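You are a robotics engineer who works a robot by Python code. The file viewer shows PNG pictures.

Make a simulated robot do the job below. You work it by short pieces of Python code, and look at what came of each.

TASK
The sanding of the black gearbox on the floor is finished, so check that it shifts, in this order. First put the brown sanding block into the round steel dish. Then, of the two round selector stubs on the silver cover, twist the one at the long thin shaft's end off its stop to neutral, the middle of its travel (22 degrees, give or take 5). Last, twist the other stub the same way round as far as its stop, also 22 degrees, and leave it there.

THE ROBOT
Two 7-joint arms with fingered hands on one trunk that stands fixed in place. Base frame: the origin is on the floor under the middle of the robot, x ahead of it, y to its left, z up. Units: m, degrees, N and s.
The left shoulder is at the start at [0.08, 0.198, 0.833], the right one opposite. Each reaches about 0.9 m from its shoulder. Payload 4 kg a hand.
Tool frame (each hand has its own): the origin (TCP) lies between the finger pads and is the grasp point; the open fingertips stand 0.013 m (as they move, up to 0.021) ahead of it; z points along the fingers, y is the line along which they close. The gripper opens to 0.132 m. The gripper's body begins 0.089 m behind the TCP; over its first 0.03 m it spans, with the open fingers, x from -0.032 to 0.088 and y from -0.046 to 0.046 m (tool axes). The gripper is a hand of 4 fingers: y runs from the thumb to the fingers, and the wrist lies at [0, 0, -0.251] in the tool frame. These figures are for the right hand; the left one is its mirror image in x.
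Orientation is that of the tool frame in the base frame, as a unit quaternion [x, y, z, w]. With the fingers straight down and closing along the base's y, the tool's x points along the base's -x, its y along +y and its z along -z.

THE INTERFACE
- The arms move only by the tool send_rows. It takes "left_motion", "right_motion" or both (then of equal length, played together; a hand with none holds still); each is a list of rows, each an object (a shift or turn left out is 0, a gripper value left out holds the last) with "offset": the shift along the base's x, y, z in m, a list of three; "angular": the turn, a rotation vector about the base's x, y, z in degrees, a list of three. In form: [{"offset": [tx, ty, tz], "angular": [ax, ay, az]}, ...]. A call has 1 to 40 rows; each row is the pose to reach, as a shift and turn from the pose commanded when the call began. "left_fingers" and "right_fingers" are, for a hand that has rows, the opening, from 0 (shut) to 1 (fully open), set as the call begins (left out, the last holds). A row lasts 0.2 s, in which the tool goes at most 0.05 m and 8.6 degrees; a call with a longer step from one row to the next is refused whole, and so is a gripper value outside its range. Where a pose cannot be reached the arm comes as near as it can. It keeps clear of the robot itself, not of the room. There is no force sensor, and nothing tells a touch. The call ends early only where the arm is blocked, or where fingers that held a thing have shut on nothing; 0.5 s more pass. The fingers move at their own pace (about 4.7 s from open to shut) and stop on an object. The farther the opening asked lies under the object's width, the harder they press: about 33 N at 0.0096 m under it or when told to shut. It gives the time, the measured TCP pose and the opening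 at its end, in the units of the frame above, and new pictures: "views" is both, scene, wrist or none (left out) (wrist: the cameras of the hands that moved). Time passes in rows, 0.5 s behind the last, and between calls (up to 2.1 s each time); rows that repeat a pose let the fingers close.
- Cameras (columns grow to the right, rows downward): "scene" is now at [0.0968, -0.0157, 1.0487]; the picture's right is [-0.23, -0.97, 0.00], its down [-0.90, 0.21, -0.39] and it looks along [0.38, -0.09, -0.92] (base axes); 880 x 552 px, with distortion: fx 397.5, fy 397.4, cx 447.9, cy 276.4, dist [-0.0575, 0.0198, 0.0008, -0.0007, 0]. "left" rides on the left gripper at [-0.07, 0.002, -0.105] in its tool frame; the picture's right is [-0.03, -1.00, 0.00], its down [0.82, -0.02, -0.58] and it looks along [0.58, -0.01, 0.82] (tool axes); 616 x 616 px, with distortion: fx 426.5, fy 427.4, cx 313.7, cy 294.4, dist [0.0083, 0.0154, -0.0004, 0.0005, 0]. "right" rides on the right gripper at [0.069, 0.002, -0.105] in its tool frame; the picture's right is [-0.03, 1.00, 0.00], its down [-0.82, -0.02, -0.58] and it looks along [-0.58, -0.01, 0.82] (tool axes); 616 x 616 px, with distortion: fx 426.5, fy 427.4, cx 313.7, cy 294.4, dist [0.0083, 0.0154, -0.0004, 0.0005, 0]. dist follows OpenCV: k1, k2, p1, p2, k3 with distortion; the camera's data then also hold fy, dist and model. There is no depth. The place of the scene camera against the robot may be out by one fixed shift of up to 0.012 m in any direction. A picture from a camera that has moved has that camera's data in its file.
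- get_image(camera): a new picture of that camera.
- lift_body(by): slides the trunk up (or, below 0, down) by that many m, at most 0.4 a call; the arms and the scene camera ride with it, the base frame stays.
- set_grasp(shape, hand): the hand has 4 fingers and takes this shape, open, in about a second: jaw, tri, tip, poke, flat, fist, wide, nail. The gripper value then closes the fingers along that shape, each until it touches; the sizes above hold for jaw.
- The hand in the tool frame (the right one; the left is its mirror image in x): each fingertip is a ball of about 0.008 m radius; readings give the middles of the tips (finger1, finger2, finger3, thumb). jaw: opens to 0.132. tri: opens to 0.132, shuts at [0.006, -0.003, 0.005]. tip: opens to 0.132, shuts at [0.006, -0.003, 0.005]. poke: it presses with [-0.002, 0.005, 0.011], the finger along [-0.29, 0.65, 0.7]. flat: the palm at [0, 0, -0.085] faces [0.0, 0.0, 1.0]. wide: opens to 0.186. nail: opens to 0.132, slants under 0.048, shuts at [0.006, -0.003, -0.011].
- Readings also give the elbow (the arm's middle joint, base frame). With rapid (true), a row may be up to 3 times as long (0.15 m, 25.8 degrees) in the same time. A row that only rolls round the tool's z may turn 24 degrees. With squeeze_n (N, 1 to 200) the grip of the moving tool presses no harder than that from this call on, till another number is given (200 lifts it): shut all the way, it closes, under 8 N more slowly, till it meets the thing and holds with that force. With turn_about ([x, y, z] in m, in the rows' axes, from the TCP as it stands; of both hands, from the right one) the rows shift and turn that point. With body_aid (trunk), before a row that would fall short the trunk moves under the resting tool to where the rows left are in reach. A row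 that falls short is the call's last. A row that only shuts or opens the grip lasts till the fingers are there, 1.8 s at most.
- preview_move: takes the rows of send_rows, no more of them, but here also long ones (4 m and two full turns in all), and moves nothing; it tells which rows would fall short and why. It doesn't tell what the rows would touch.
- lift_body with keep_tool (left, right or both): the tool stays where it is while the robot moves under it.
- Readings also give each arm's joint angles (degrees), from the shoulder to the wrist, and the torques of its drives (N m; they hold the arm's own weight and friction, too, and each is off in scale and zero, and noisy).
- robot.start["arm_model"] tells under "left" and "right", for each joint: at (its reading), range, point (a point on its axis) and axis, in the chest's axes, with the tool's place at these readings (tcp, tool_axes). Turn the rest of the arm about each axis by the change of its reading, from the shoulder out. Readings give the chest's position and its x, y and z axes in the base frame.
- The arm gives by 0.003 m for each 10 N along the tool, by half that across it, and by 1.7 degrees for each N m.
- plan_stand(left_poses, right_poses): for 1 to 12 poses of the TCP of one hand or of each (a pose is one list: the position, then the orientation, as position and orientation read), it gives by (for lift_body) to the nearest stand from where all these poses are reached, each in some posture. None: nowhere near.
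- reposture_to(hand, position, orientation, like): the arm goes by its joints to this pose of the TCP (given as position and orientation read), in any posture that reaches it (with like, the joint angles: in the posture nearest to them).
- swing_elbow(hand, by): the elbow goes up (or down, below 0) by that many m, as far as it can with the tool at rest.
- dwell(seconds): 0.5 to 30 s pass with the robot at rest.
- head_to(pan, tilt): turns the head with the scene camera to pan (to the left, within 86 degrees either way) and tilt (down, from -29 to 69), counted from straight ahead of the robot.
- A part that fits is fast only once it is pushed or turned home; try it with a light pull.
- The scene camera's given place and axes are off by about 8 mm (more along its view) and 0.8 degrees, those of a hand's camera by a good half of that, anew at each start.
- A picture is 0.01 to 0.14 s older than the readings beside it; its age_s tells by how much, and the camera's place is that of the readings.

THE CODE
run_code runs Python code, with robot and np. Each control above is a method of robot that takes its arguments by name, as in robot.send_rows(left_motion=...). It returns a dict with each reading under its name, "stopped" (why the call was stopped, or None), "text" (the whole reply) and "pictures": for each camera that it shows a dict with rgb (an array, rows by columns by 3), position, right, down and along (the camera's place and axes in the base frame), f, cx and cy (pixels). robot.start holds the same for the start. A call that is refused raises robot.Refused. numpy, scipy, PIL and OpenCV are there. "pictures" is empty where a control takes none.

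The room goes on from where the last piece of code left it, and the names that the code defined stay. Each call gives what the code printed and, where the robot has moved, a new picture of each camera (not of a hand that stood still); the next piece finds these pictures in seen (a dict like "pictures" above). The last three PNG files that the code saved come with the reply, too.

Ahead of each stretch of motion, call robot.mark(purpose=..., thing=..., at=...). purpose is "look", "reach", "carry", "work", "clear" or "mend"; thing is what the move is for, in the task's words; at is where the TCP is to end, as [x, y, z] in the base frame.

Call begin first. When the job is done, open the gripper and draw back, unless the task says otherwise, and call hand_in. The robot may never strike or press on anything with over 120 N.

Request:
begin()

```text
The code runs in /workdir/runs/start0.
t: 0.0
left_position: [0.4349, 0.1436, 0.4039]
left_orientation: [-0.001, 1.0, 0.0, 0.0]
left_grip_width: 0.1323
left_shape: jaw
left_fingertips: [[-0.0188, 0.0743, 0.005], [0.0175, 0.0736, 0.0046], [0.018, -0.0737, 0.005], [-0.0186, -0.0738, 0.0049]]
left_joint angles: [-8.6, -28.3, 70.3, 68.0, 55.6, -142.2, 154.2]
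left_joint torques: [0.04, 7.84, 13.01, 7.57, 0.0, 0.07, 0.06]
left_elbow: [0.1399, 0.1904, 0.5854]
right_position: [0.3926, -0.2378, 0.4269]
right_orientation: [0.0, 1.0, 0.0, -0.001]
right_grip_width: 0.1318
right_shape: jaw
right_fingertips: [[0.018, 0.0739, 0.0046], [-0.0176, 0.0746, 0.0048], [-0.0182, -0.0734, 0.0044], [0.0186, -0.0749, 0.005]]
right_joint angles: [7.4, -33.9, 66.2, 85.2, 108.0, 161.5, 10.6]
right_joint torques: [0.0, 5.23, 10.37, 6.03, -0.03, -0.08, 0.06]
right_elbow: [0.1041, -0.2041, 0.5715]
trunk travel left (down, up): [-0.242, 0.598]
chest position: [0.0008, -0.0003, 0.8322]
chest axes: [[1.0, 0.0, -0.0013], [0.0, 1.0, 0.0002], [0.0013, -0.0002, 1.0]]
head pan, tilt: [-13.3, 66.9]
at 0 s; pictures: scene, right, left
```

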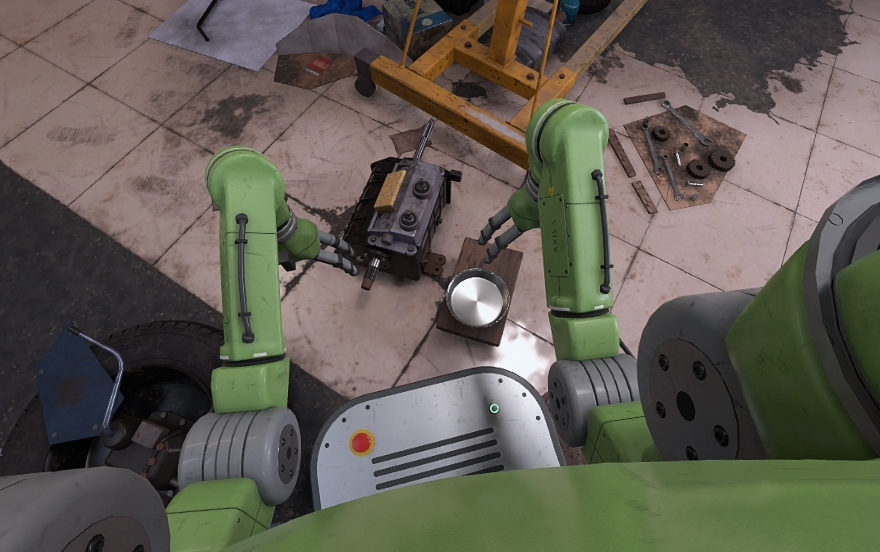

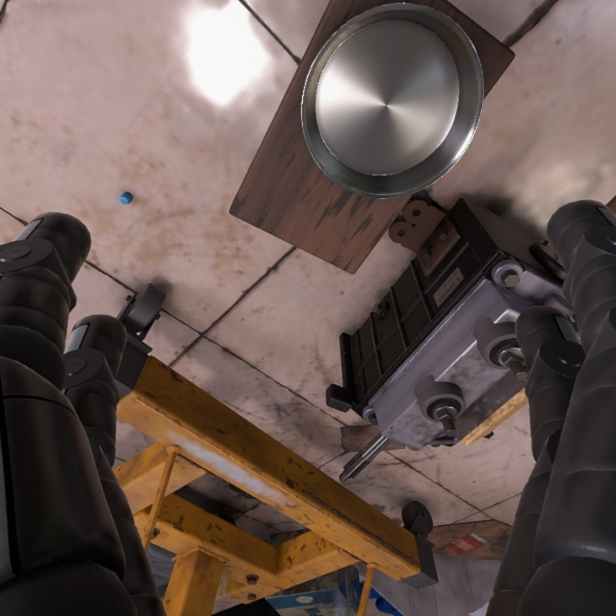

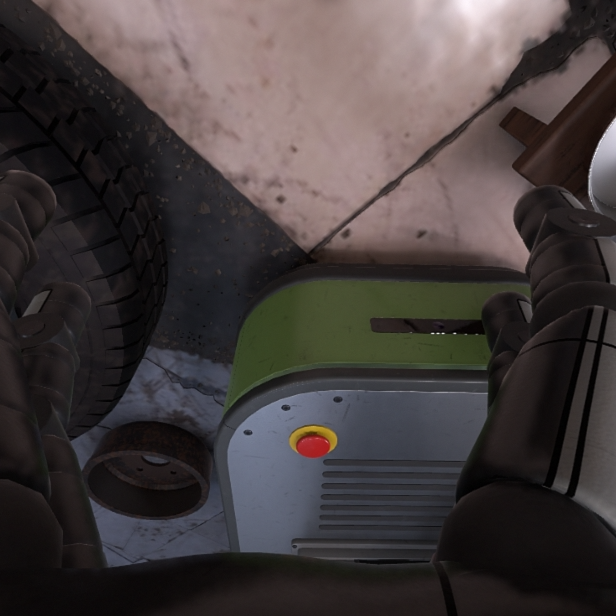

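```python
from PIL import Image
import cv2, json
S=robot.start
print(S.keys())
for k,v in S['pictures'].items():
    print(k,{a:b for a,b in v.items() if a!='rgb'})
print(json.dumps(S['arm_model']))
def crop(p,box,name,s=5):
    im=Image.fromarray(p['rgb']).crop(box)
    im=im.resize((im.width*s,im.height*s),Image.BICUBIC); im.save(name)
P0=S['pictures']
crop(P0['scene'],(330,105,540,350),'a.png',5)
crop(P0['right'],(320,250,600,500),'b.png',4)
```

```text
dict_keys(['stopped', 'text', 't', 'left_position', 'left_orientation', 'left_grip_width', 'left_shape', 'left_fingertips', 'left_joint angles', 'left_joint torques', 'left_elbow', 'right_position', 'right_orientation', 'right_grip_width', 'right_shape', 'right_fingertips', 'right_joint angles', 'right_joint torques', 'right_elbow', 'trunk travel left (down, up)', 'chest position', 'chest axes', 'head pan, tilt', 'pictures', 'arm_model'])
scene {'position': array([ 0.0968, -0.0157,  1.0487]), 'right': array([-2.304e-01, -9.731e-01,  1.000e-04]), 'down': array([-0.8955,  0.212 , -0.3913]), 'along': array([ 0.3808, -0.0903, -0.9203]), 'f': 397.5, 'cx': 447.9, 'cy': 276.4, 'fy': 397.4, 'dist': array([-0.0575,  0.0198,  0.0008, -0.0007,  0.    ]), 'model': 'radial', 'age_s': 0.031}
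right {'position': array([ 0.3227, -0.2355,  0.5319]), 'right': array([ 2.640e-02,  9.997e-01, -9.000e-04]), 'down': array([ 0.8162, -0.021 ,  0.5774]), 'along': array([ 0.5772, -0.016 , -0.8164]), 'f': 426.5, 'cx': 313.7, 'cy': 294.4, 'fy': 427.4, 'dist': array([ 0.0083,  0.0154, -0.0004,  0.0005,  0.    ]), 'model': 'radial', 'age_s': 0.03}
left {'position': array([0.5048, 0.1468, 0.5074]), 'right': array([ 2.580e-02, -9.997e-01, -5.000e-04]), 'down': array([-0.8167, -0.0214,  0.5767]), 'along': array([-0.5765, -0.0145, -0.817 ]), 'f': 426.5, 'cx': 313.7, 'cy': 294.4, 'fy': 427.4, 'dist': array([ 0.0083,  0.0154, -0.0004,  0.0005,  0.    ]), 'model': 'radial', 'age_s': 0.053}
{"left": {"at": [-8.59, -28.27, 70.29, 68.04, 55.59, -142.21, 154.19], "range": [[-107.0, 107.0], [-66.0, 124.0], [-26.0, 95.0], [2.0, 147.0], [-164.0, 164.0], [-164.0, 164.0], [-172.0, 172.0]], "point": [[0.0788, 0.1977, 0.1003], [0.0789, 0.1977, 0.0002], [0.0005, 0.2095, -0.1478], [0.1382, 0.1887, -0.2483], [0.2411, 0.1732, -0.2485], [0.4337, 0.1441, -0.177], [0.4339, 0.1441, -0.247]], "axis": [[-0.0013, 0.0002, 1.0], [-0.1494, -0.9888, 0.0], [-0.1494, -0.9888, 0.0], [-0.1494, -0.9888, 0.0], [-0.9283, 0.1402, -0.3444], [-0.7807, -0.377, 0.4984], [-0.0022, -0.0002, 1.0]], "slides": [false, false, false, false, false, false, false], "tcp": [0.4343, 0.1441, -0.4283], "tool_axes": [[-1.0, 0.0001, -0.0022], [0.0001, 1.0, 0.0002], [0.0022, 0.0002, -1.0]]}, "right": {"at": [7.4, -33.89, 66.18, 85.2, 108.03, 161.52, 10.65], "range": [[-107.0, 107.0], [-66.0, 124.0], [-26.0, 95.0], [2.0, 147.0], [-164.0, 164.0], [-164.0, 164.0], [-172.0, 172.0]], "point": [[0.0788, -0.1974, 0.1003], [0.0789, -0.1974, 0.0003], [-0.0138, -0.1853, -0.1393], [0.1055, -0.2008, -0.2618], [0.2079, -0.2141, -0.2486], [0.3903, -0.2378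, -0.1526], [0.3904, -0.2378, -0.2226]], "axis": [[0.0013, -0.0002, -1.0], [-0.1288, -0.9917, 0.0], [-0.1288, -0.9917, 0.0], [-0.1288, -0.9917, 0.0], [0.8791, -0.1142, 0.4627], [0.8521, 0.1596, -0.4985], [0.002, -0.0001, -1.0]], "slides": [false, false, false, false, false, false, false], "tcp": [0.3908, -0.2378, -0.4039], "tool_axes": [[-1.0, 0.0003, -0.002], [0.0003, 1.0, -0.0001], [0.002, -0.0001, -1.0]]}}
at 0 s; pictures: a.png, b.png
```

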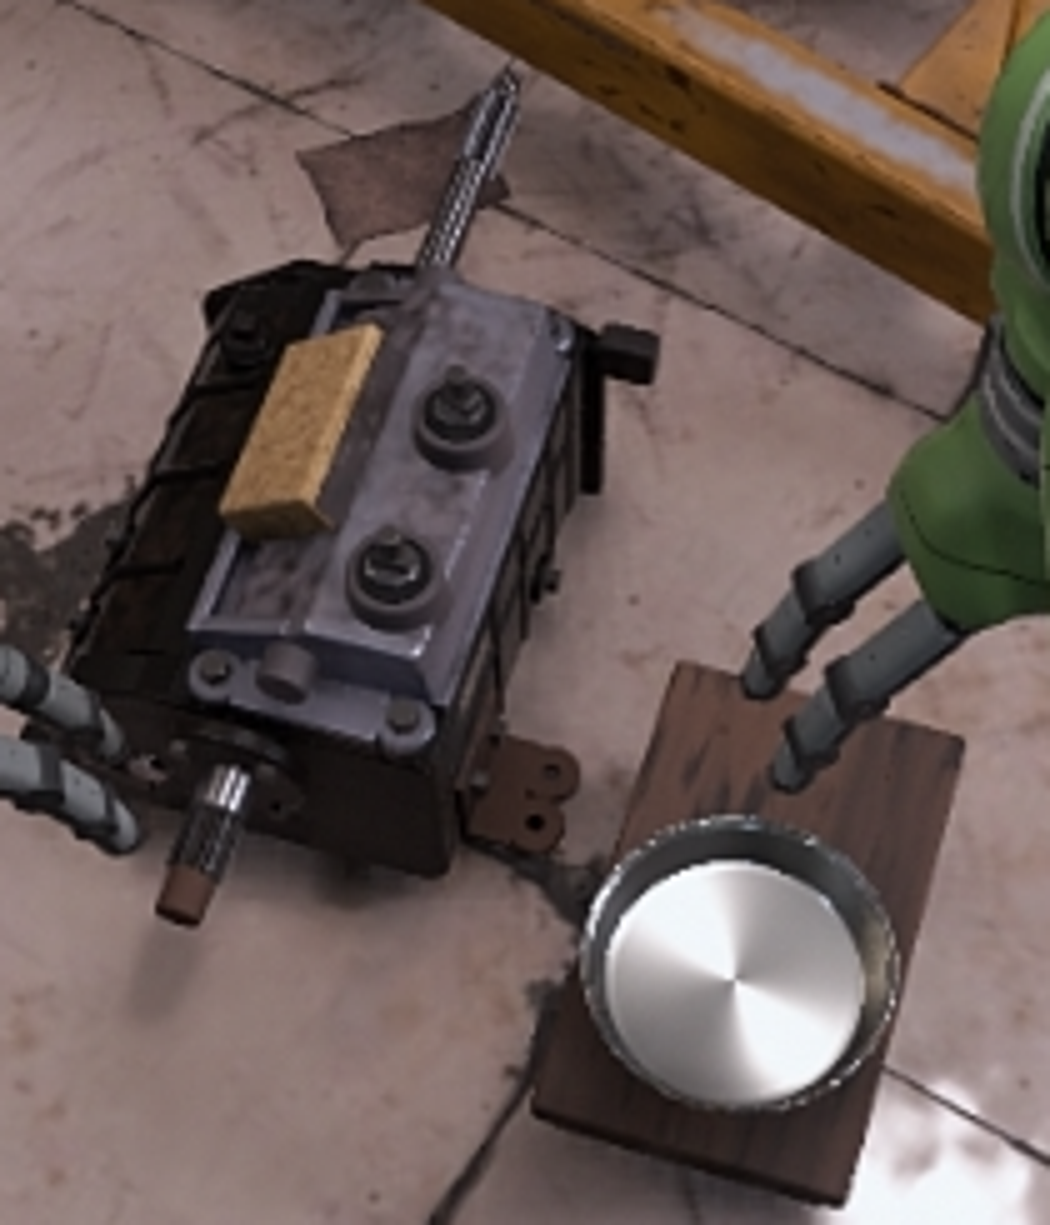

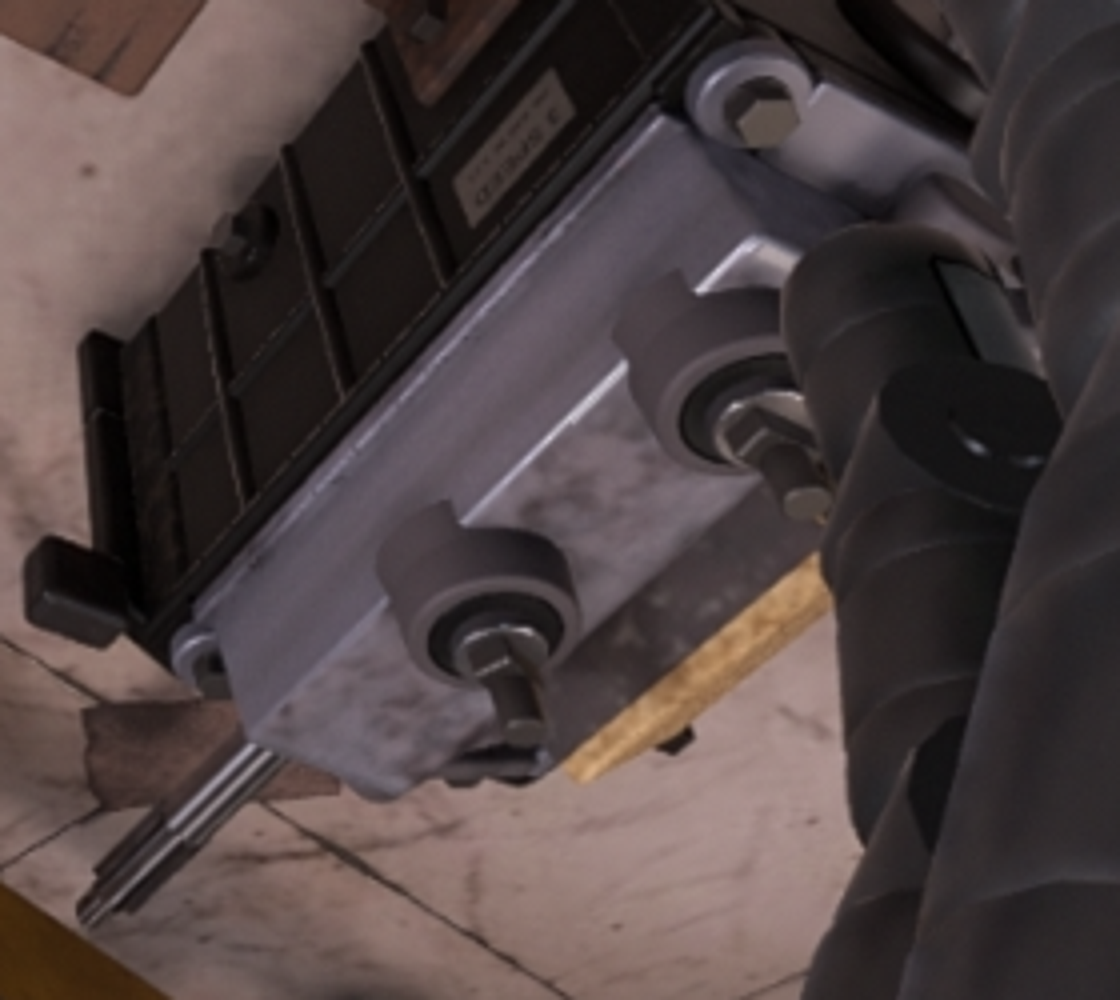

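```python
from scipy.spatial.transform import Rotation as Rot
def K(p): return np.array([[p['f'],0,p['cx']],[0,p.get('fy',p['f']),p['cy']],[0,0,1]])
def Rm(p): return np.stack([p['right'],p['down'],p['along']],1)
def ray(p,uv):
    n=cv2.undistortPoints(np.array([[uv]],float),K(p),np.array(p['dist'],float))[0,0]
    d=Rm(p)@np.array([n[0],n[1],1]); return np.array(p['position']),d/np.linalg.norm(d)
def proj(p,X):
    X=np.atleast_2d(np.array(X,float)); c=(X-p['position'])@Rm(p)
    return cv2.projectPoints(c,np.zeros(3),np.zeros(3),K(p),np.array(p['dist'],float))[0][:,0]
def tri(*obs):
    A=np.zeros((3,3));b=np.zeros(3);rs=[ray(p,uv) for p,uv in obs]
    for o,d in rs:
        M=np.eye(3)-np.outer(d,d);A+=M;b+=M@o
    X=np.linalg.solve(A,b)
    return X,[round(float(np.linalg.norm(np.cross(X-o,d))),4) for o,d in rs]
def onz(p,uv,z):
    o,d=ray(p,uv); return o+d*(z-o[2])/d[2]
np.set_printoptions(precision=4,suppress=True)
def a(u,v): return (330+u/5-.5,105+v/5-.5)
def b(u,v): return (320+u/4-.5,250+v/4-.5)
s,r=P0['scene'],P0['right']
for n,ua,ub in [('far stub top',(457,376),(523,733)),('near stub top',(391,538),(807,501)),('bolt',(403,717),(768,123)),('shaft tip',(513,70),(88,915)),('block far right top',(381,325),(580,782)),('lug',(633,345),(70,615)),('board corner',(680,662),(132,95)),('bolt far',(562,335),(215,688))]:
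    print(n,tri((s,a(*ua)),(r,b(*ub))))
print('dish c',tri((s,a(733,982)),(r,(386,105))))
print('board c2',tri((s,a(965,738)),(r,(230,211))))
crop(P0['scene'],(360,150,450,250),'a.png',11)
crop(P0['right'],(400,300,560,460),'b.png',7)
crop(P0['right'],(220,0,530,280),'c.png',3)
```

```text
far stub top (array([ 0.7076, -0.095 ,  0.2394]), [0.0073, 0.0073])
near stub top (array([ 0.6219, -0.043 ,  0.2394]), [0.0059, 0.0059])
bolt (array([ 0.5747, -0.0301,  0.1476]), [0.0057, 0.0057])
shaft tip (array([ 1.0566, -0.1969,  0.0775]), [0.0084, 0.0084])
block far right top (array([ 0.7643, -0.0643,  0.2162]), [0.0057, 0.0057])
lug (array([ 0.7885, -0.2093,  0.1281]), [0.0085, 0.0085])
board corner (array([ 0.6182, -0.1914,  0.0596]), [0.0053, 0.0053])
bolt far (array([ 0.7718, -0.1644,  0.1723]), [0.009, 0.009])
dish c (array([ 0.4166, -0.1665,  0.074 ]), [0.0007, 0.0007])
board c2 (array([ 0.5723, -0.3619, -0.0336]), [0.0016, 0.0016])
at 0 s; pictures: a.png, b.png, c.png
```

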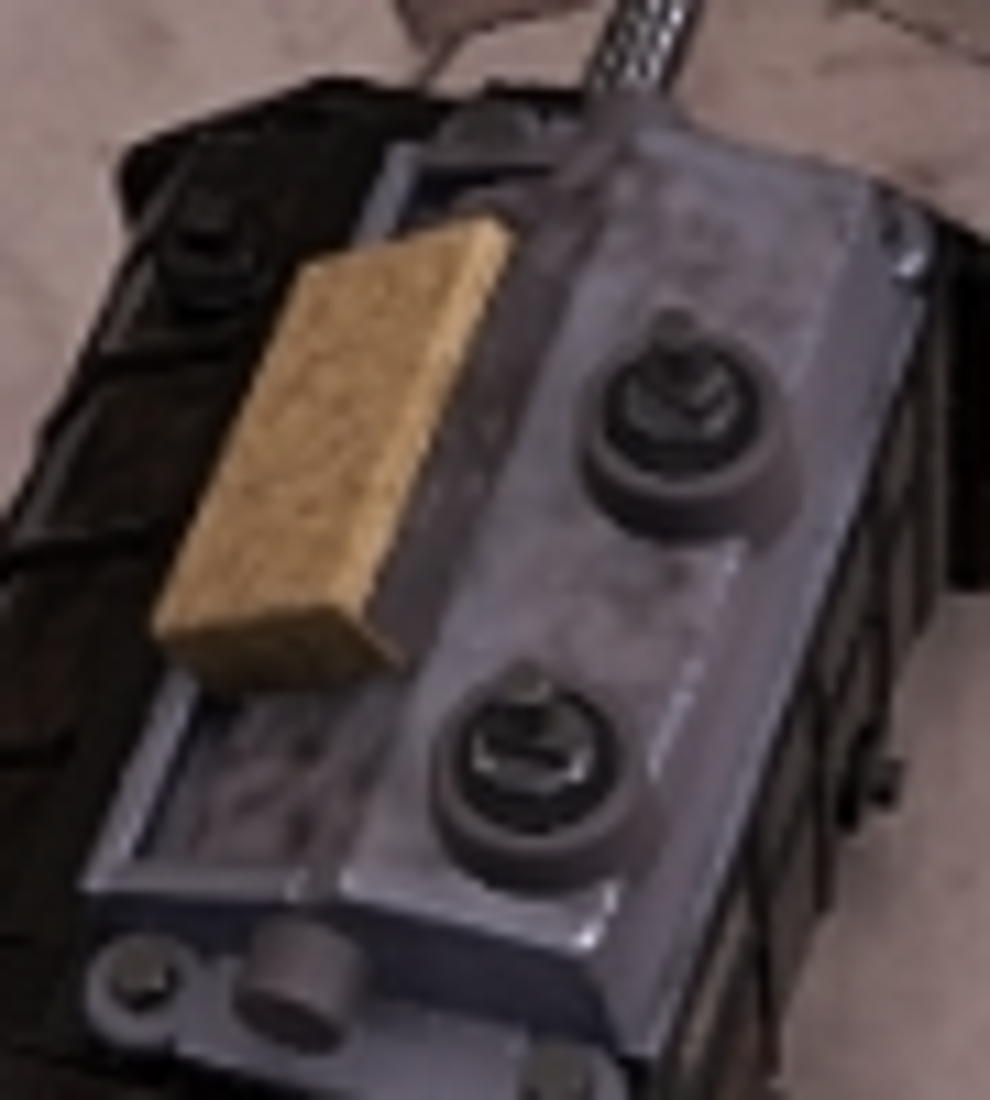

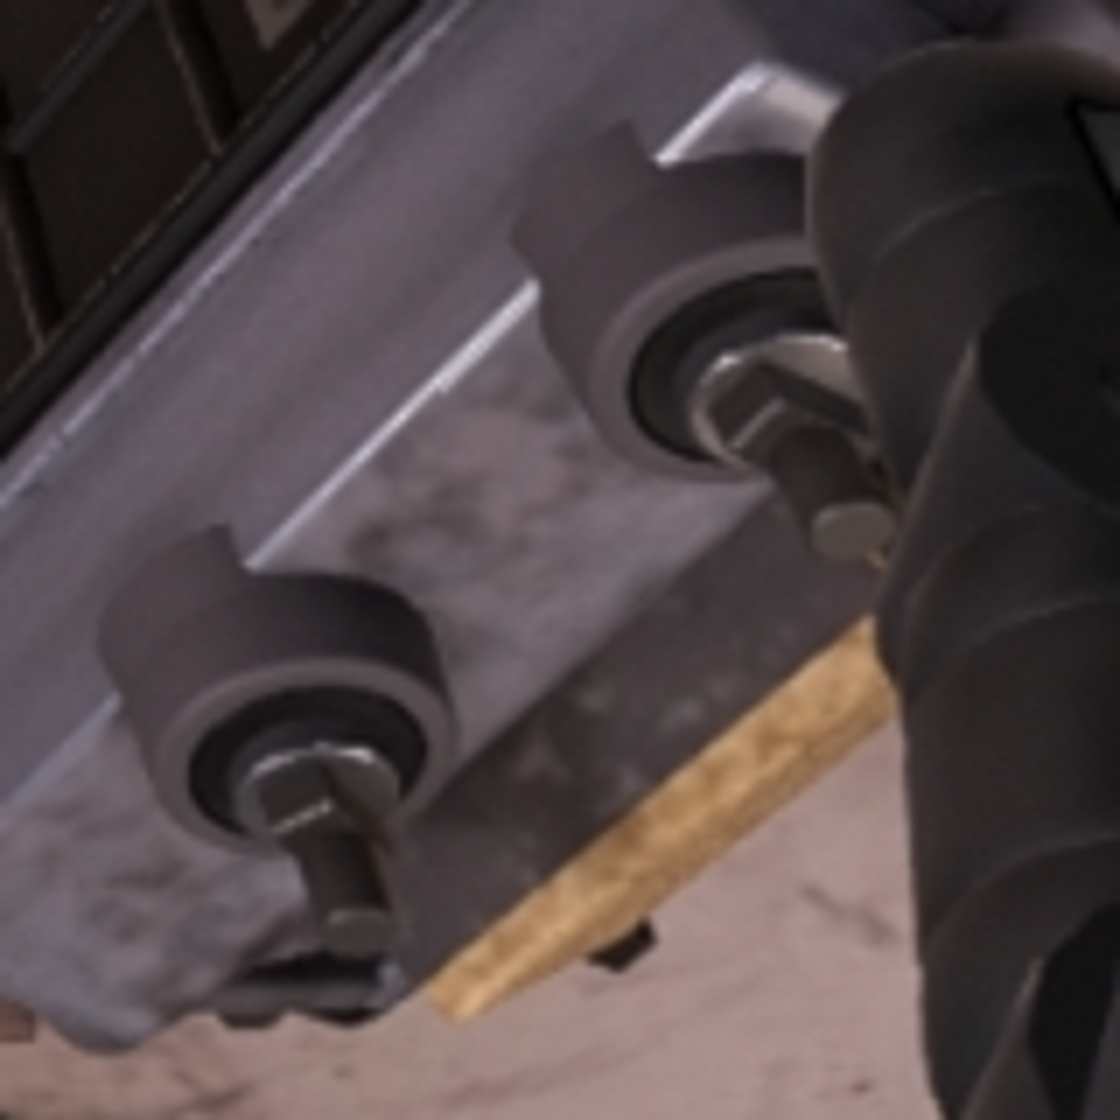

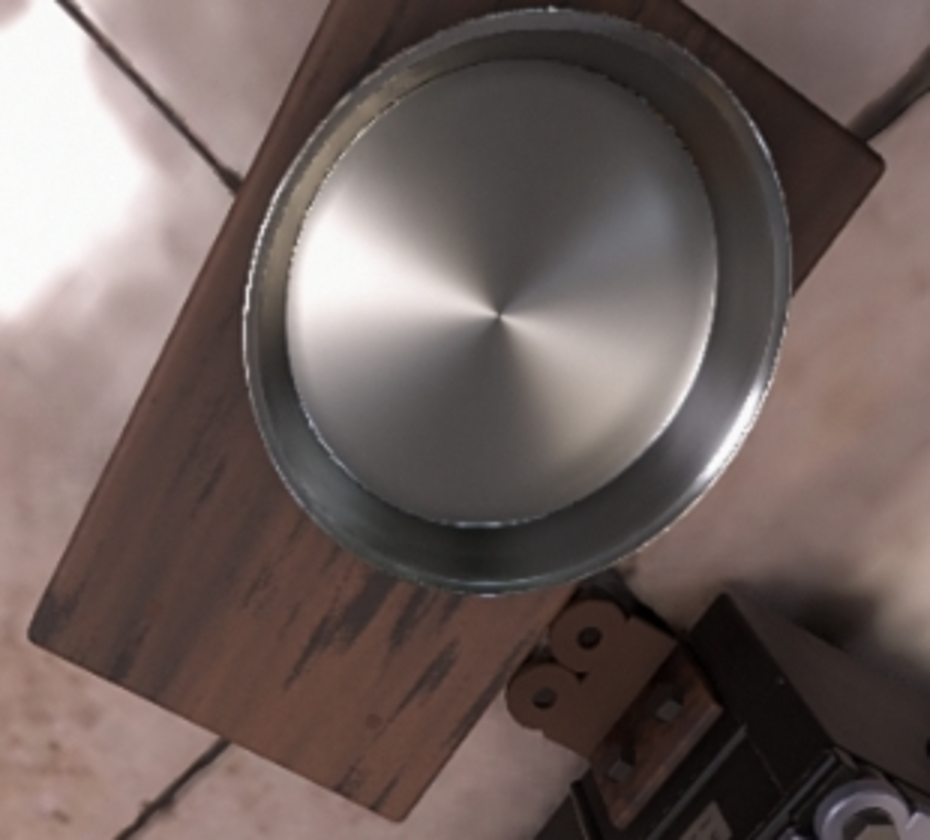

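```python
R0=Rot.from_quat([0,1,0,0])
def ori(yaw,tiltvec=(0,0,0)):
    return Rot.from_rotvec(np.radians(tiltvec))*Rot.from_euler('z',yaw,degrees=True)*R0
def pose(p,R): return [float(x) for x in p]+[float(x) for x in R.as_quat()]
for hand in ['right','left']:
  for n,p,yaw in [('block',(0.71,-0.02,0.21),-31),('far',(0.7076,-0.095,0.225),-31),('far up',(0.7076,-0.095,0.3),-31),('near',(0.622,-0.043,0.225),-31),('dish',(0.42,-0.17,0.08),-31)]:
    try:
        o=robot.plan_stand(**{hand+'_poses':[pose(p,ori(yaw))]})
        print(hand,n,o['text'])
    except Exception as e: print(hand,n,e)
```

```text
right block by: None
right far by: None
right far up by: None
right near by: -0.2
right dish by: -0.2
left block by: None
left far by: None
left far up by: None
left near by: -0.2
left dish by: None
at 0 s; pictures: scene
```

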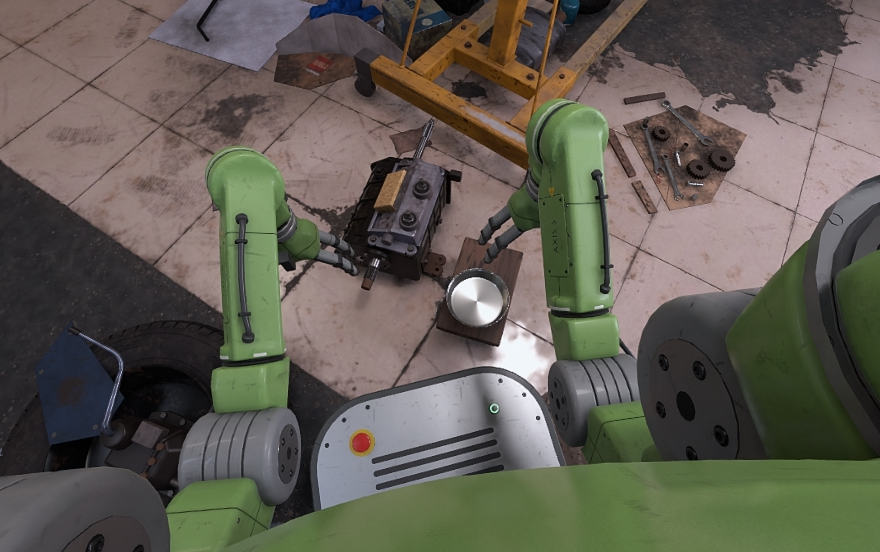

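```python
from scipy.optimize import least_squares
AM=S['arm_model']
def fk(hand,q,chest=np.array([0.0008,-0.0003,0.8322]),allp=False):
    m=AM[hand];R=np.eye(3);t=np.zeros(3);pts=[]
    for i in range(7):
        p=np.array(m['point'][i]);ax=np.array(m['axis'][i]);ax=ax/np.linalg.norm(ax)
        pts.append(R@p+t+chest)
        Ri=Rot.from_rotvec(ax*np.radians(q[i]-m['at'][i])).as_matrix()
        t=R@(p-Ri@p)+t;R=R@Ri
    P=R@np.array(m['tcp'])+t+chest;A=R@np.array(m['tool_axes']).T
    return (P,A,pts) if allp else (P,A)
def ik(hand,p,R,q0,cz):
    m=AM[hand];lo,hi=np.array(m['range']).T;ch=np.array([0.0008,-0.0003,cz])
    q0=np.clip(q0,lo+.1,hi-.1)
    def f(q):
        P,A=fk(hand,q,ch)
        return np.r_[(P-p)*1000,(Rot.from_matrix(A)*R.inv()).as_rotvec()*300,(q-q0)*0.003]
    o=least_squares(f,q0,bounds=(lo,hi));e=f(o.x)
    return o.x.round(1),round(np.linalg.norm(e[:3]),1),round(np.degrees(np.linalg.norm(e[3:6])/300),1)
for hand in ['right','left']:
  q0=np.array(AM[hand]['at'])
  for n,p in [('block',(0.71,-0.02,0.21)),('far',(0.7076,-0.095,0.225)),('far',(0.69,-0.095,0.24)),('far',(0.67,-0.095,0.25)),('near',(0.622,-0.043,0.225)),('dish',(0.42,-0.17,0.08))]:
    for tl in [0,-5,-10]:
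        R=ori(-31,(0,tl,0))
        print(hand,n,p,tl,ik(hand,np.array(p),R,q0,0.592),robot.plan_stand(**{hand+'_poses':[pose(p,R)]})['text'])
```

```text
right block (0.71, -0.02, 0.21) 0 (array([-15.8,  78.5, -12.1,  18.9, 149.1, 100.3, 105.8]), np.float64(12.5), np.float64(2.0)) by: None
right block (0.71, -0.02, 0.21) -5 (array([-16.3,  78. , -12. ,  18.9, 149.5,  96.1, 108.4]), np.float64(0.3), np.float64(0.0)) by: None
right block (0.71, -0.02, 0.21) -10 (array([-16.9,  55.9,   7.7,  33.3, 143.6, 105.9, 104.3]), np.float64(0.0), np.float64(0.0)) by: None
right far (0.7076, -0.095, 0.225) 0 (array([ -9.3,  77.1,  -9.6,  20.3, 146.3, 106.4,  96.5]), np.float64(0.0), np.float64(0.0)) by: None
right far (0.7076, -0.095, 0.225) -5 (array([ -9.6,  56.4,   8.9,  33.8, 140.7, 115.6,  92.1]), np.float64(0.0), np.float64(0.0)) by: None
right far (0.7076, -0.095, 0.225) -10 (array([-10. ,  46.7,  16.3,  40.9, 139.9, 115.5,  92.3]), np.float64(0.0), np.float64(0.0)) by: -0.2
right far (0.69, -0.095, 0.24) 0 (array([ -9.6,  58.6,   8.3,  33.2, 136.3, 124.8,  86.9]), np.float64(0.0), np.float64(0.0)) by: None
right far (0.69, -0.095, 0.24) -5 (array([ -9.9,  48.7,  16.2,  40.6, 135. , 125.5,  86.6]), np.float64(0.0), np.float64(0.0)) by: -0.2
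right far (0.69, -0.095, 0.24) -10 (array([-10.3,  41. ,  21.7,  46.6, 135.2, 123.6,  87.8]), np.float64(0.0), np.float64(0.0)) by: -0.2
right far (0.67, -0.095, 0.25) 0 (array([ -9.9,  49.8,  16.1,  40.6, 129.2, 135.7,  80.1]), np.float64(0.0), np.float64(0.0)) by: -0.2
right far (0.67, -0.095, 0.25) -5 (array([-10.2,  42.1,  21.8,  46.7, 129.4, 134.1,  81.2]), np.float64(0.0), np.float64(0.0)) by: -0.2
right far (0.67, -0.095, 0.25) -10 (array([-10.6,  35.4,  26.2,  52.1, 130.5, 130.9,  83.5]), np.float64(0.0), np.float64(0.0)) by: -0.2
right near (0.622, -0.043, 0.225) 0 (array([-15.9,  37.1,  23. ,  49.9, 124.4, 142.2,  81.4]), np.float64(0.0), np.float64(0.0)) by: -0.2
right near (0.622, -0.043, 0.225) -5 (array([-16.6,  30.9,  26.9,  55. , 125.7, 138.5,  84.2]), np.float64(0.0), np.float64(0.0)) by: -0.2
right near (0.622, -0.043, 0.225) -10 (array([-17.2,  25.3,  30.2,  59.7, 127.4, 133.9,  87.6]), np.float64(0.0), np.float64(0.0)) by: -0.2
right dish (0.42, -0.17, 0.08) 0 (array([ -4.7, -18.4,  37.9,  85.5, 131.1, 132.9,  76.7]), np.float64(0.0), np.float64(0.0)) by: -0.2
right dish (0.42, -0.17, 0.08) -5 (array([ -5. , -22.7,  38.3,  89.5, 135.9, 124.7,  82.2]), np.float64(0.0), np.float64(0.0)) by: -0.1
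right dish (0.42, -0.17, 0.08) -10 (array([ -5.3, -26.8,  38.3,  93.1, 140.2, 116.4,  87.3]), np.float64(0.0), np.float64(0.0)) by: -0.1
left block (0.71, -0.02, 0.21) 0 (array([-19. ,  78.5, -12.1,  18.8,  30.4, -99. , 108.4]), np.float64(19.6), np.float64(3.0)) by: None
left block (0.71, -0.02, 0.21) -5 (array([-19.7,  78.2, -12.1,  18.8,  26.9, -94.8, 107.4]), np.float64(7.6), np.float64(1.2)) by: None
left block (0.71, -0.02, 0.21) -10 (array([-20.3,  63.9,   3.5,  23.6,  26.5, -98.2, 109.5]), np.float64(0.0), np.float64(0.0)) by: None
left far (0.7076, -0.095, 0.225) 0 (array([-25. ,  80. , -12.1,  18.8,  30. , -98.1, 113.9]), np.float64(33.3), np.float64(5.1)) by: None
left far (0.7076, -0.095, 0.225) -5 (array([-25.7,  79.7, -12.1,  18.8,  26.1, -94.1, 113.2]), np.float64(21.9), np.float64(3.3)) by: None
left far (0.7076, -0.095, 0.225) -10 (array([-26.6,  79.3, -12.1,  18.8,  22.1, -90.1, 112.9]), np.float64(10.7), np.float64(1.6)) by: None
left far (0.69, -0.095, 0.24) 0 (array([ -25.6,   81.2,  -12.1,   18.8,   31.7, -101.9,  116.3]), np.float64(22.3), np.float64(3.5)) by: None
left far (0.69, -0.095, 0.24) -5 (array([-26.4,  80.9, -12.1,  18.8,  27.7, -98. , 115.5]), np.float64(10.9), np.float64(1.7)) by: None
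left far (0.69, -0.095, 0.24) -10 (array([-27.3,  76.1,  -6.8,  20.1,  24.7, -96.6, 116. ]), np.float64(0.0), np.float64(0.0)) by: None
left far (0.67, -0.095, 0.25) 0 (array([ -26.4,   82. ,  -12.1,   18.8,   33.3, -105.4,  118.6]), np.float64(10.7), np.float64(1.7)) by: None
left far (0.67, -0.095, 0.25) -5 (array([ -27.2,   76. ,   -5.3,   20.3,   30.8, -104.8,  119.3]), np.float64(0.0), np.float64(0.0)) by: None
left far (0.67, -0.095, 0.25) -10 (array([ -28.1,   57.8,   14. ,   27.3,   30.8, -109.9,  122.2]), np.float64(0.0), np.float64(0.0)) by: None
left near (0.622, -0.043, 0.225) 0 (array([ -23.9,   44.1,   25.9,   31.9,   45.5, -127.6,  128.4]), np.float64(0.0), np.float64(0.0)) by: -0.2
left near (0.622, -0.043, 0.225) -5 (array([ -24.8,   36.4,   32.2,   36.6,   42.1, -125.6,  127.5]), np.float64(0.0), np.float64(0.0)) by: -0.2
left near (0.622, -0.043, 0.225) -10 (array([ -25.7,   29.7,   37. ,   41. ,   38. , -122.5,  126.1]), np.float64(0.0), np.float64(0.0)) by: -0.2
left dish (0.42, -0.17, 0.08) 0 (array([ -47.2,   14.1,   36.8,   42. ,   37.5, -113.7,  143.7]), np.float64(0.0), np.float64(0.0)) by: None
left dish (0.42, -0.17, 0.08) -5 (array([ -49.1,    9.8,   39.1,   45.2,   32.2, -110.8,  143.9]), np.float64(0.0), np.float64(0.0)) by: None
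left dish (0.42, -0.17, 0.08) -10 (array([ -51.1,    6. ,   40.8,   48.1,   26.7, -107.7,  144.2]), np.float64(0.0), np.float64(0.0)) by: None
at 0 s; pictures: scene
```

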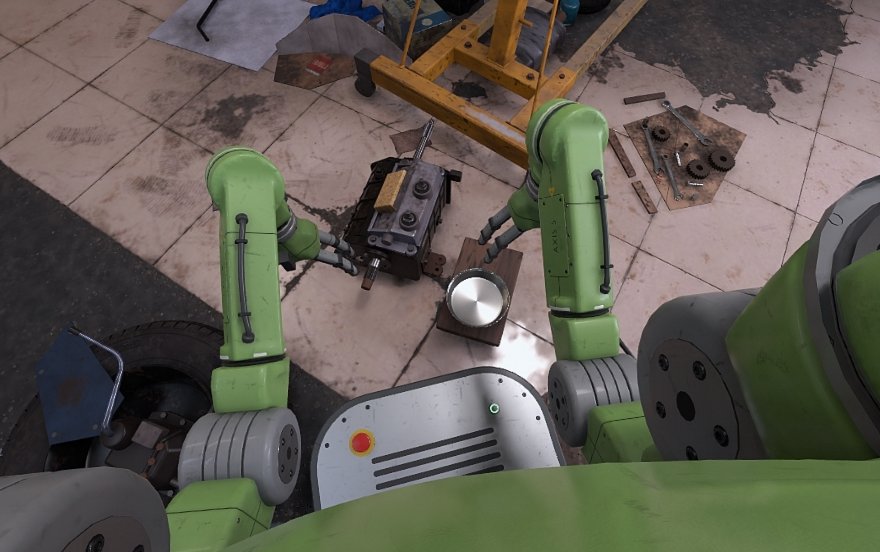

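```python
for hand in ['right','left']:
    q=np.array(AM[hand]['at'])
    for cz in [0.8,0.75,0.7,0.65,0.6]:
        o=ik(hand,np.array(S[hand+'_position']),R0,q,cz);q=o[0];print(hand,cz,o, fk(hand,q,np.array([0,0,cz]),True)[2][3])
for z in (0.2,0.25,0.3): print(onz(s,(450,372),z), onz(P0['left'],(400,375),z))
print(tri((s,(361,441)),(P0['left'],(313,446))))
```

```text
right 0.8 (array([  7.3, -39.7,  80. ,  77.6, 105.7, 164. ,   8.4]), np.float64(0.0), np.float64(0.0)) [ 0.1077 -0.201   0.5663]
right 0.75 (array([  7.3, -46.8,  95. ,  71.3, 105.7, 164. ,   8.4]), np.float64(8.7), np.float64(1.5)) [ 0.1057 -0.2008  0.5503]
right 0.7 (array([  7.3, -49.1,  95. ,  78.5, 105.7, 164. ,   8.4]), np.float64(34.6), np.float64(6.4)) [ 0.0977 -0.1997  0.4994]
right 0.65 (array([  7.3, -51.5,  95. ,  85.9, 105.7, 164. ,   8.4]), np.float64(58.7), np.float64(11.3)) [ 0.0893 -0.1987  0.4487]
right 0.6 (array([  7.3, -53.7,  95. ,  93.1, 105.7, 164. ,   8.4]), np.float64(81.9), np.float64(16.3)) [ 0.0816 -0.1977  0.3985]
left 0.8 (array([  -8.6,  -30.6,   78.7,   64.6,   60.3, -148.2,  158.9]), np.float64(0.0), np.float64(0.0)) [0.1421 0.1881 0.5704]
left 0.75 (array([  -8.6,  -34.1,   93.1,   56.6,   66.6, -155.6,  165.2]), np.float64(0.0), np.float64(0.0)) [0.1468 0.1874 0.5556]
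left 0.7 (array([  -8.2,  -33.1,   95. ,   58.8,   74.4, -164. ,  172. ]), np.float64(18.9), np.float64(2.8)) [0.1518 0.1871 0.5122]
left 0.65 (array([  -8.2,  -32.6,   95. ,   62.8,   74.4, -164. ,  172. ]), np.float64(46.9), np.float64(7.2)) [0.1534 0.1869 0.4629]
left 0.6 (array([  -8.2,  -31.4,   95. ,   66.1,   74.3, -164. ,  172. ]), np.float64(73.2), np.float64(11.8)) [0.1573 0.1864 0.4145]
[ 0.2336 -0.0528  0.2   ] [0.1901 0.0511 0.2   ]
[ 0.2255 -0.0506  0.25  ] [0.2413 0.0666 0.25  ]
[ 0.2175 -0.0484  0.3   ] [0.2925 0.0822 0.3   ]
(array([0.139 , 0.1399, 0.2491]), [0.0018, 0.0018])
at 0 s; pictures: none, as the robot has not moved
```

```python
l=P0['left']
print('board corner',tri((s,a(533,1105)),(r,(515,55)),(l,(513,165))),tri((r,(515,55)),(l,(513,165))))
q=np.array(AM['right']['at'])
for p in [(0.61,-0.02,0.37),(0.62,-0.02,0.35),(0.63,-0.02,0.38)]:
  for cz in [0.832,0.7,0.595]:
    print(p,cz,ik('right',np.array(p),ori(-31),q,cz))
cur={'p':np.array(S['right_position']),'R':Rot.from_quat(S['right_orientation'])}
def rows_path(wps,v=0.04,w=7.0,ease=True):
    """wps: list of (p,R); smooth-speed rows relative to the commanded pose"""
    P=[cur['p']]+[np.array(x[0],float) for x in wps];Rs=[cur['R']]+[x[1] for x in wps]
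    L=[max(np.linalg.norm(P[i+1]-P[i])/v,np.degrees((Rs[i+1]*Rs[i].inv()).magnitude())/w,1e-6) for i in range(len(wps))]
    C=np.r_[0,np.cumsum(L)];T=C[-1]
    n=int(np.ceil(T))+(1 if ease and T>1 else 0)
    st=np.ones(n)
    if ease and n>2: st[0]=st[-1]=0.5
    ss=np.cumsum(st)/st.sum()*T;rows=[]
    for x in ss:
        i=min(np.searchsorted(C,x-1e-9)-1,len(L)-1);i=max(i,0);f=(x-C[i])/L[i]
        p=P[i]+f*(P[i+1]-P[i]);R=Rot.from_rotvec(f*(Rs[i+1]*Rs[i].inv()).as_rotvec())*Rs[i]
        rows.append({'offset':[float(t) for t in p-cur['p']],'angular':[float(t) for t in np.degrees((R*cur['R'].inv()).as_rotvec())]})
    return rows
LOG=[]
def show(o):
    for k in ['stopped','t','right_position','right_orientation','right_grip_width','right_fingertips','right_joint angles','right_joint torques','chest position']: print(k,o.get(k))
def go(wps,v=0.04,w=7.0,ease=True,quiet=False,**kw):
    rows=rows_path(wps,v,w,ease)
    o=robot.send_rows(right_motion=rows,**kw);LOG.append(o)
    if o['stopped']: 
        print(o['text']);cur['p']=np.array(o['right_position']);cur['R']=Rot.from_quat(o['right_orientation'])
    else: cur['p']=np.array(wps[-1][0],float);cur['R']=wps[-1][1]
    if not quiet: show(o)
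    return o
print(robot.preview_move(right_motion=rows_path([((0.62,-0.02,0.36),ori(-31))]))['text'])
```

```text
board corner (array([ 0.3727, -0.0527,  0.0882]), [0.0025, 0.004, 0.0025]) (array([ 0.3733, -0.0539,  0.0894]), [0.0031, 0.0031])
(0.61, -0.02, 0.37) 0.832 (array([-18.5,  35.1,  17.5,  44.1, 139.6, 119.3,  99.1]), np.float64(0.0), np.float64(0.0))
(0.61, -0.02, 0.37) 0.7 (array([-18.5,  37.8,  24.6,  53.2, 113.4, 155.6,  73. ]), np.float64(0.0), np.float64(0.0))
(0.61, -0.02, 0.37) 0.595 (array([-18.5,  39.5,  53.1,  25.4, 105.7, 164. ,  65.2]), np.float64(0.0), np.float64(0.0))
(0.62, -0.02, 0.35) 0.832 (array([-18.2,  39.8,  12.7,  38.9, 143.7, 111.5, 102.9]), np.float64(0.0), np.float64(0.0))
(0.62, -0.02, 0.35) 0.7 (array([-18.2,  39.3,  22.5,  49.6, 122. , 145.3,  81.2]), np.float64(0.0), np.float64(0.0))
(0.62, -0.02, 0.35) 0.595 (array([-18.2,  41.7,  42.6,  33.7, 105.7, 164. ,  64.9]), np.float64(0.0), np.float64(0.0))
(0.63, -0.02, 0.38) 0.832 (array([-17.9,  42. ,  13.4,  39.3, 141.2, 116.4, 100. ]), np.float64(0.0), np.float64(0.0))
(0.63, -0.02, 0.38) 0.7 (array([-17.9,  43.9,  21.4,  48.2, 118.1, 150.2,  76.9]), np.float64(0.0), np.float64(0.0))
(0.63, -0.02, 0.38) 0.595 (array([-17.9,  47.7,  42.6,  27.7, 105.7, 164. ,  64.6]), np.float64(0.0), np.float64(0.0))
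every row is in reach
right fingertips at the last pose, as now bent (base frame): [[0.642, 0.053, 0.356], [0.672, 0.034, 0.356], [0.596, -0.093, 0.356], [0.565, -0.074, 0.356]]
at 0 s; pictures: scene
```

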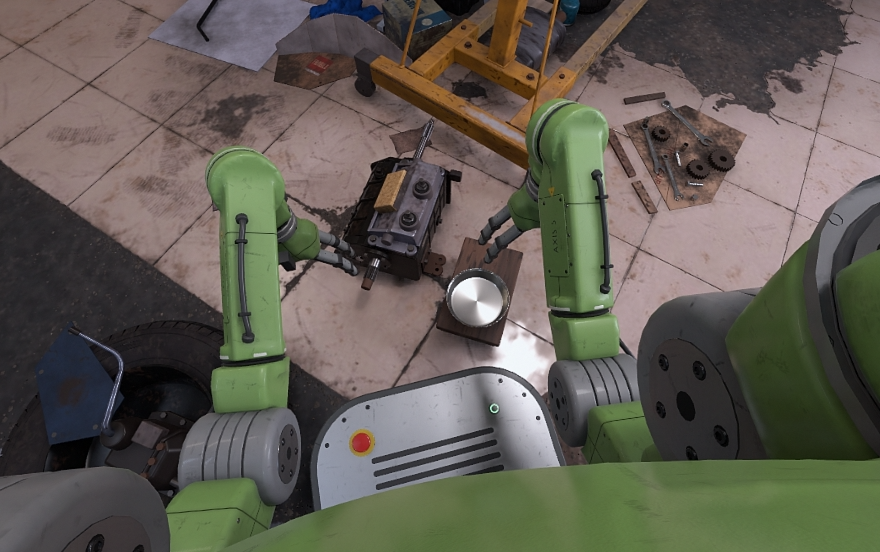

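```python
robot.mark(purpose='reach',thing='brown sanding block',at=[0.62,-0.02,0.34])
o1=go([((0.62,-0.02,0.34),ori(-31))],views='both')
P1=o1['pictures']
```

```text
stopped None
t 3.0
right_position [0.6193, -0.0193, 0.3411]
right_orientation [0.266, 0.964, -0.001, 0.002]
right_grip_width 0.1318
right_fingertips [[0.018, 0.0739, 0.0046], [-0.0176, 0.0746, 0.0048], [-0.0182, -0.0734, 0.0044], [0.0186, -0.0749, 0.005]]
right_joint angles [-18.3, 40.2, 9.8, 41.4, 143.6, 111.2, 103.0]
right_joint torques [-0.01, 16.92, 12.11, 6.58, 0.0, -0.06, 0.04]
chest position [0.0023, 0.0, 0.8305]
at 3 s; pictures: scene, right
```

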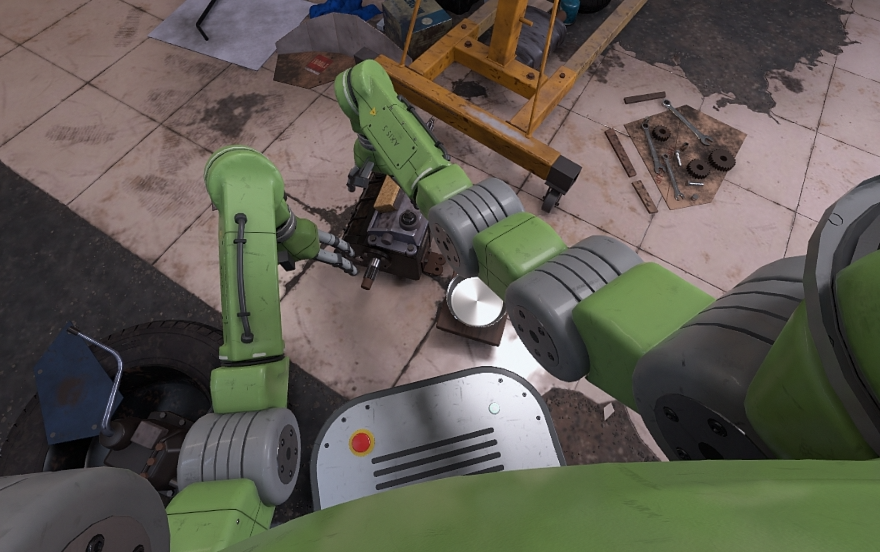

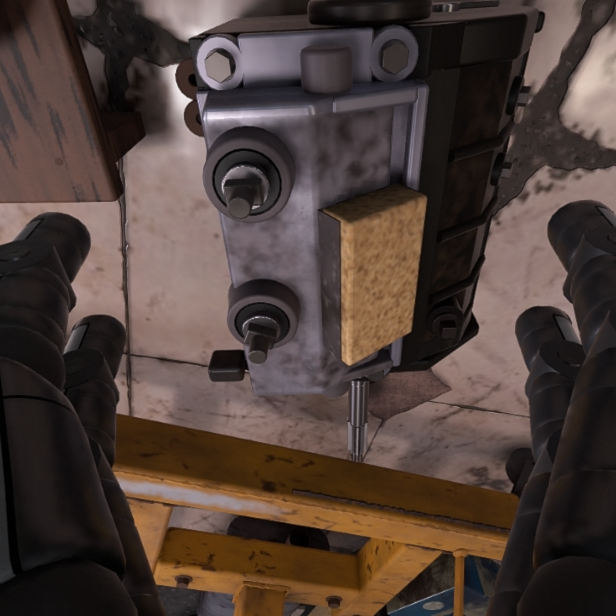

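```python
r1=seen['right'];s1=seen['scene']
print({a_:b_ for a_,b_ in r1.items() if a_!='rgb'}); print(P1['right']['position'],P1['right']['along'])
def avg(cam,n=6):
    ps=[robot.get_image(camera=cam)['pictures'][cam] for i in range(n)]
    p=dict(ps[-1]);p['rgb']=np.mean([x['rgb'].astype(float) for x in ps],0).round().astype(np.uint8);return p
r1=avg('right')
def crop(p,box,name,s=5,g=1.0):
    x=(255*(p['rgb']/255.)**g).astype(np.uint8)
    im=Image.fromarray(x).crop(box)
    im=im.resize((im.width*s,im.height*s),Image.BICUBIC); im.save(name);return im
crop(r1,(190,115,310,235),'a.png',8,0.7)
crop(r1,(205,265,325,385),'b.png',8,0.7)
crop(r1,(290,170,450,380),'c.png',5,0.8)
```

```text
{'position': array([0.5607, 0.0177, 0.4456]), 'right': array([ 0.5356,  0.8445, -0.0018]), 'down': array([ 0.6881, -0.4352,  0.5805]), 'along': array([ 0.4894, -0.3122, -0.8142]), 'f': 426.5, 'cx': 313.7, 'cy': 294.4, 'fy': 427.4, 'dist': array([ 0.0083,  0.0154, -0.0004,  0.0005,  0.    ]), 'model': 'radial', 'age_s': 0.035}
[0.5607 0.0177 0.4456] [ 0.4894 -0.3122 -0.8142]
at 3 s; pictures: a.png, b.png, c.png
```

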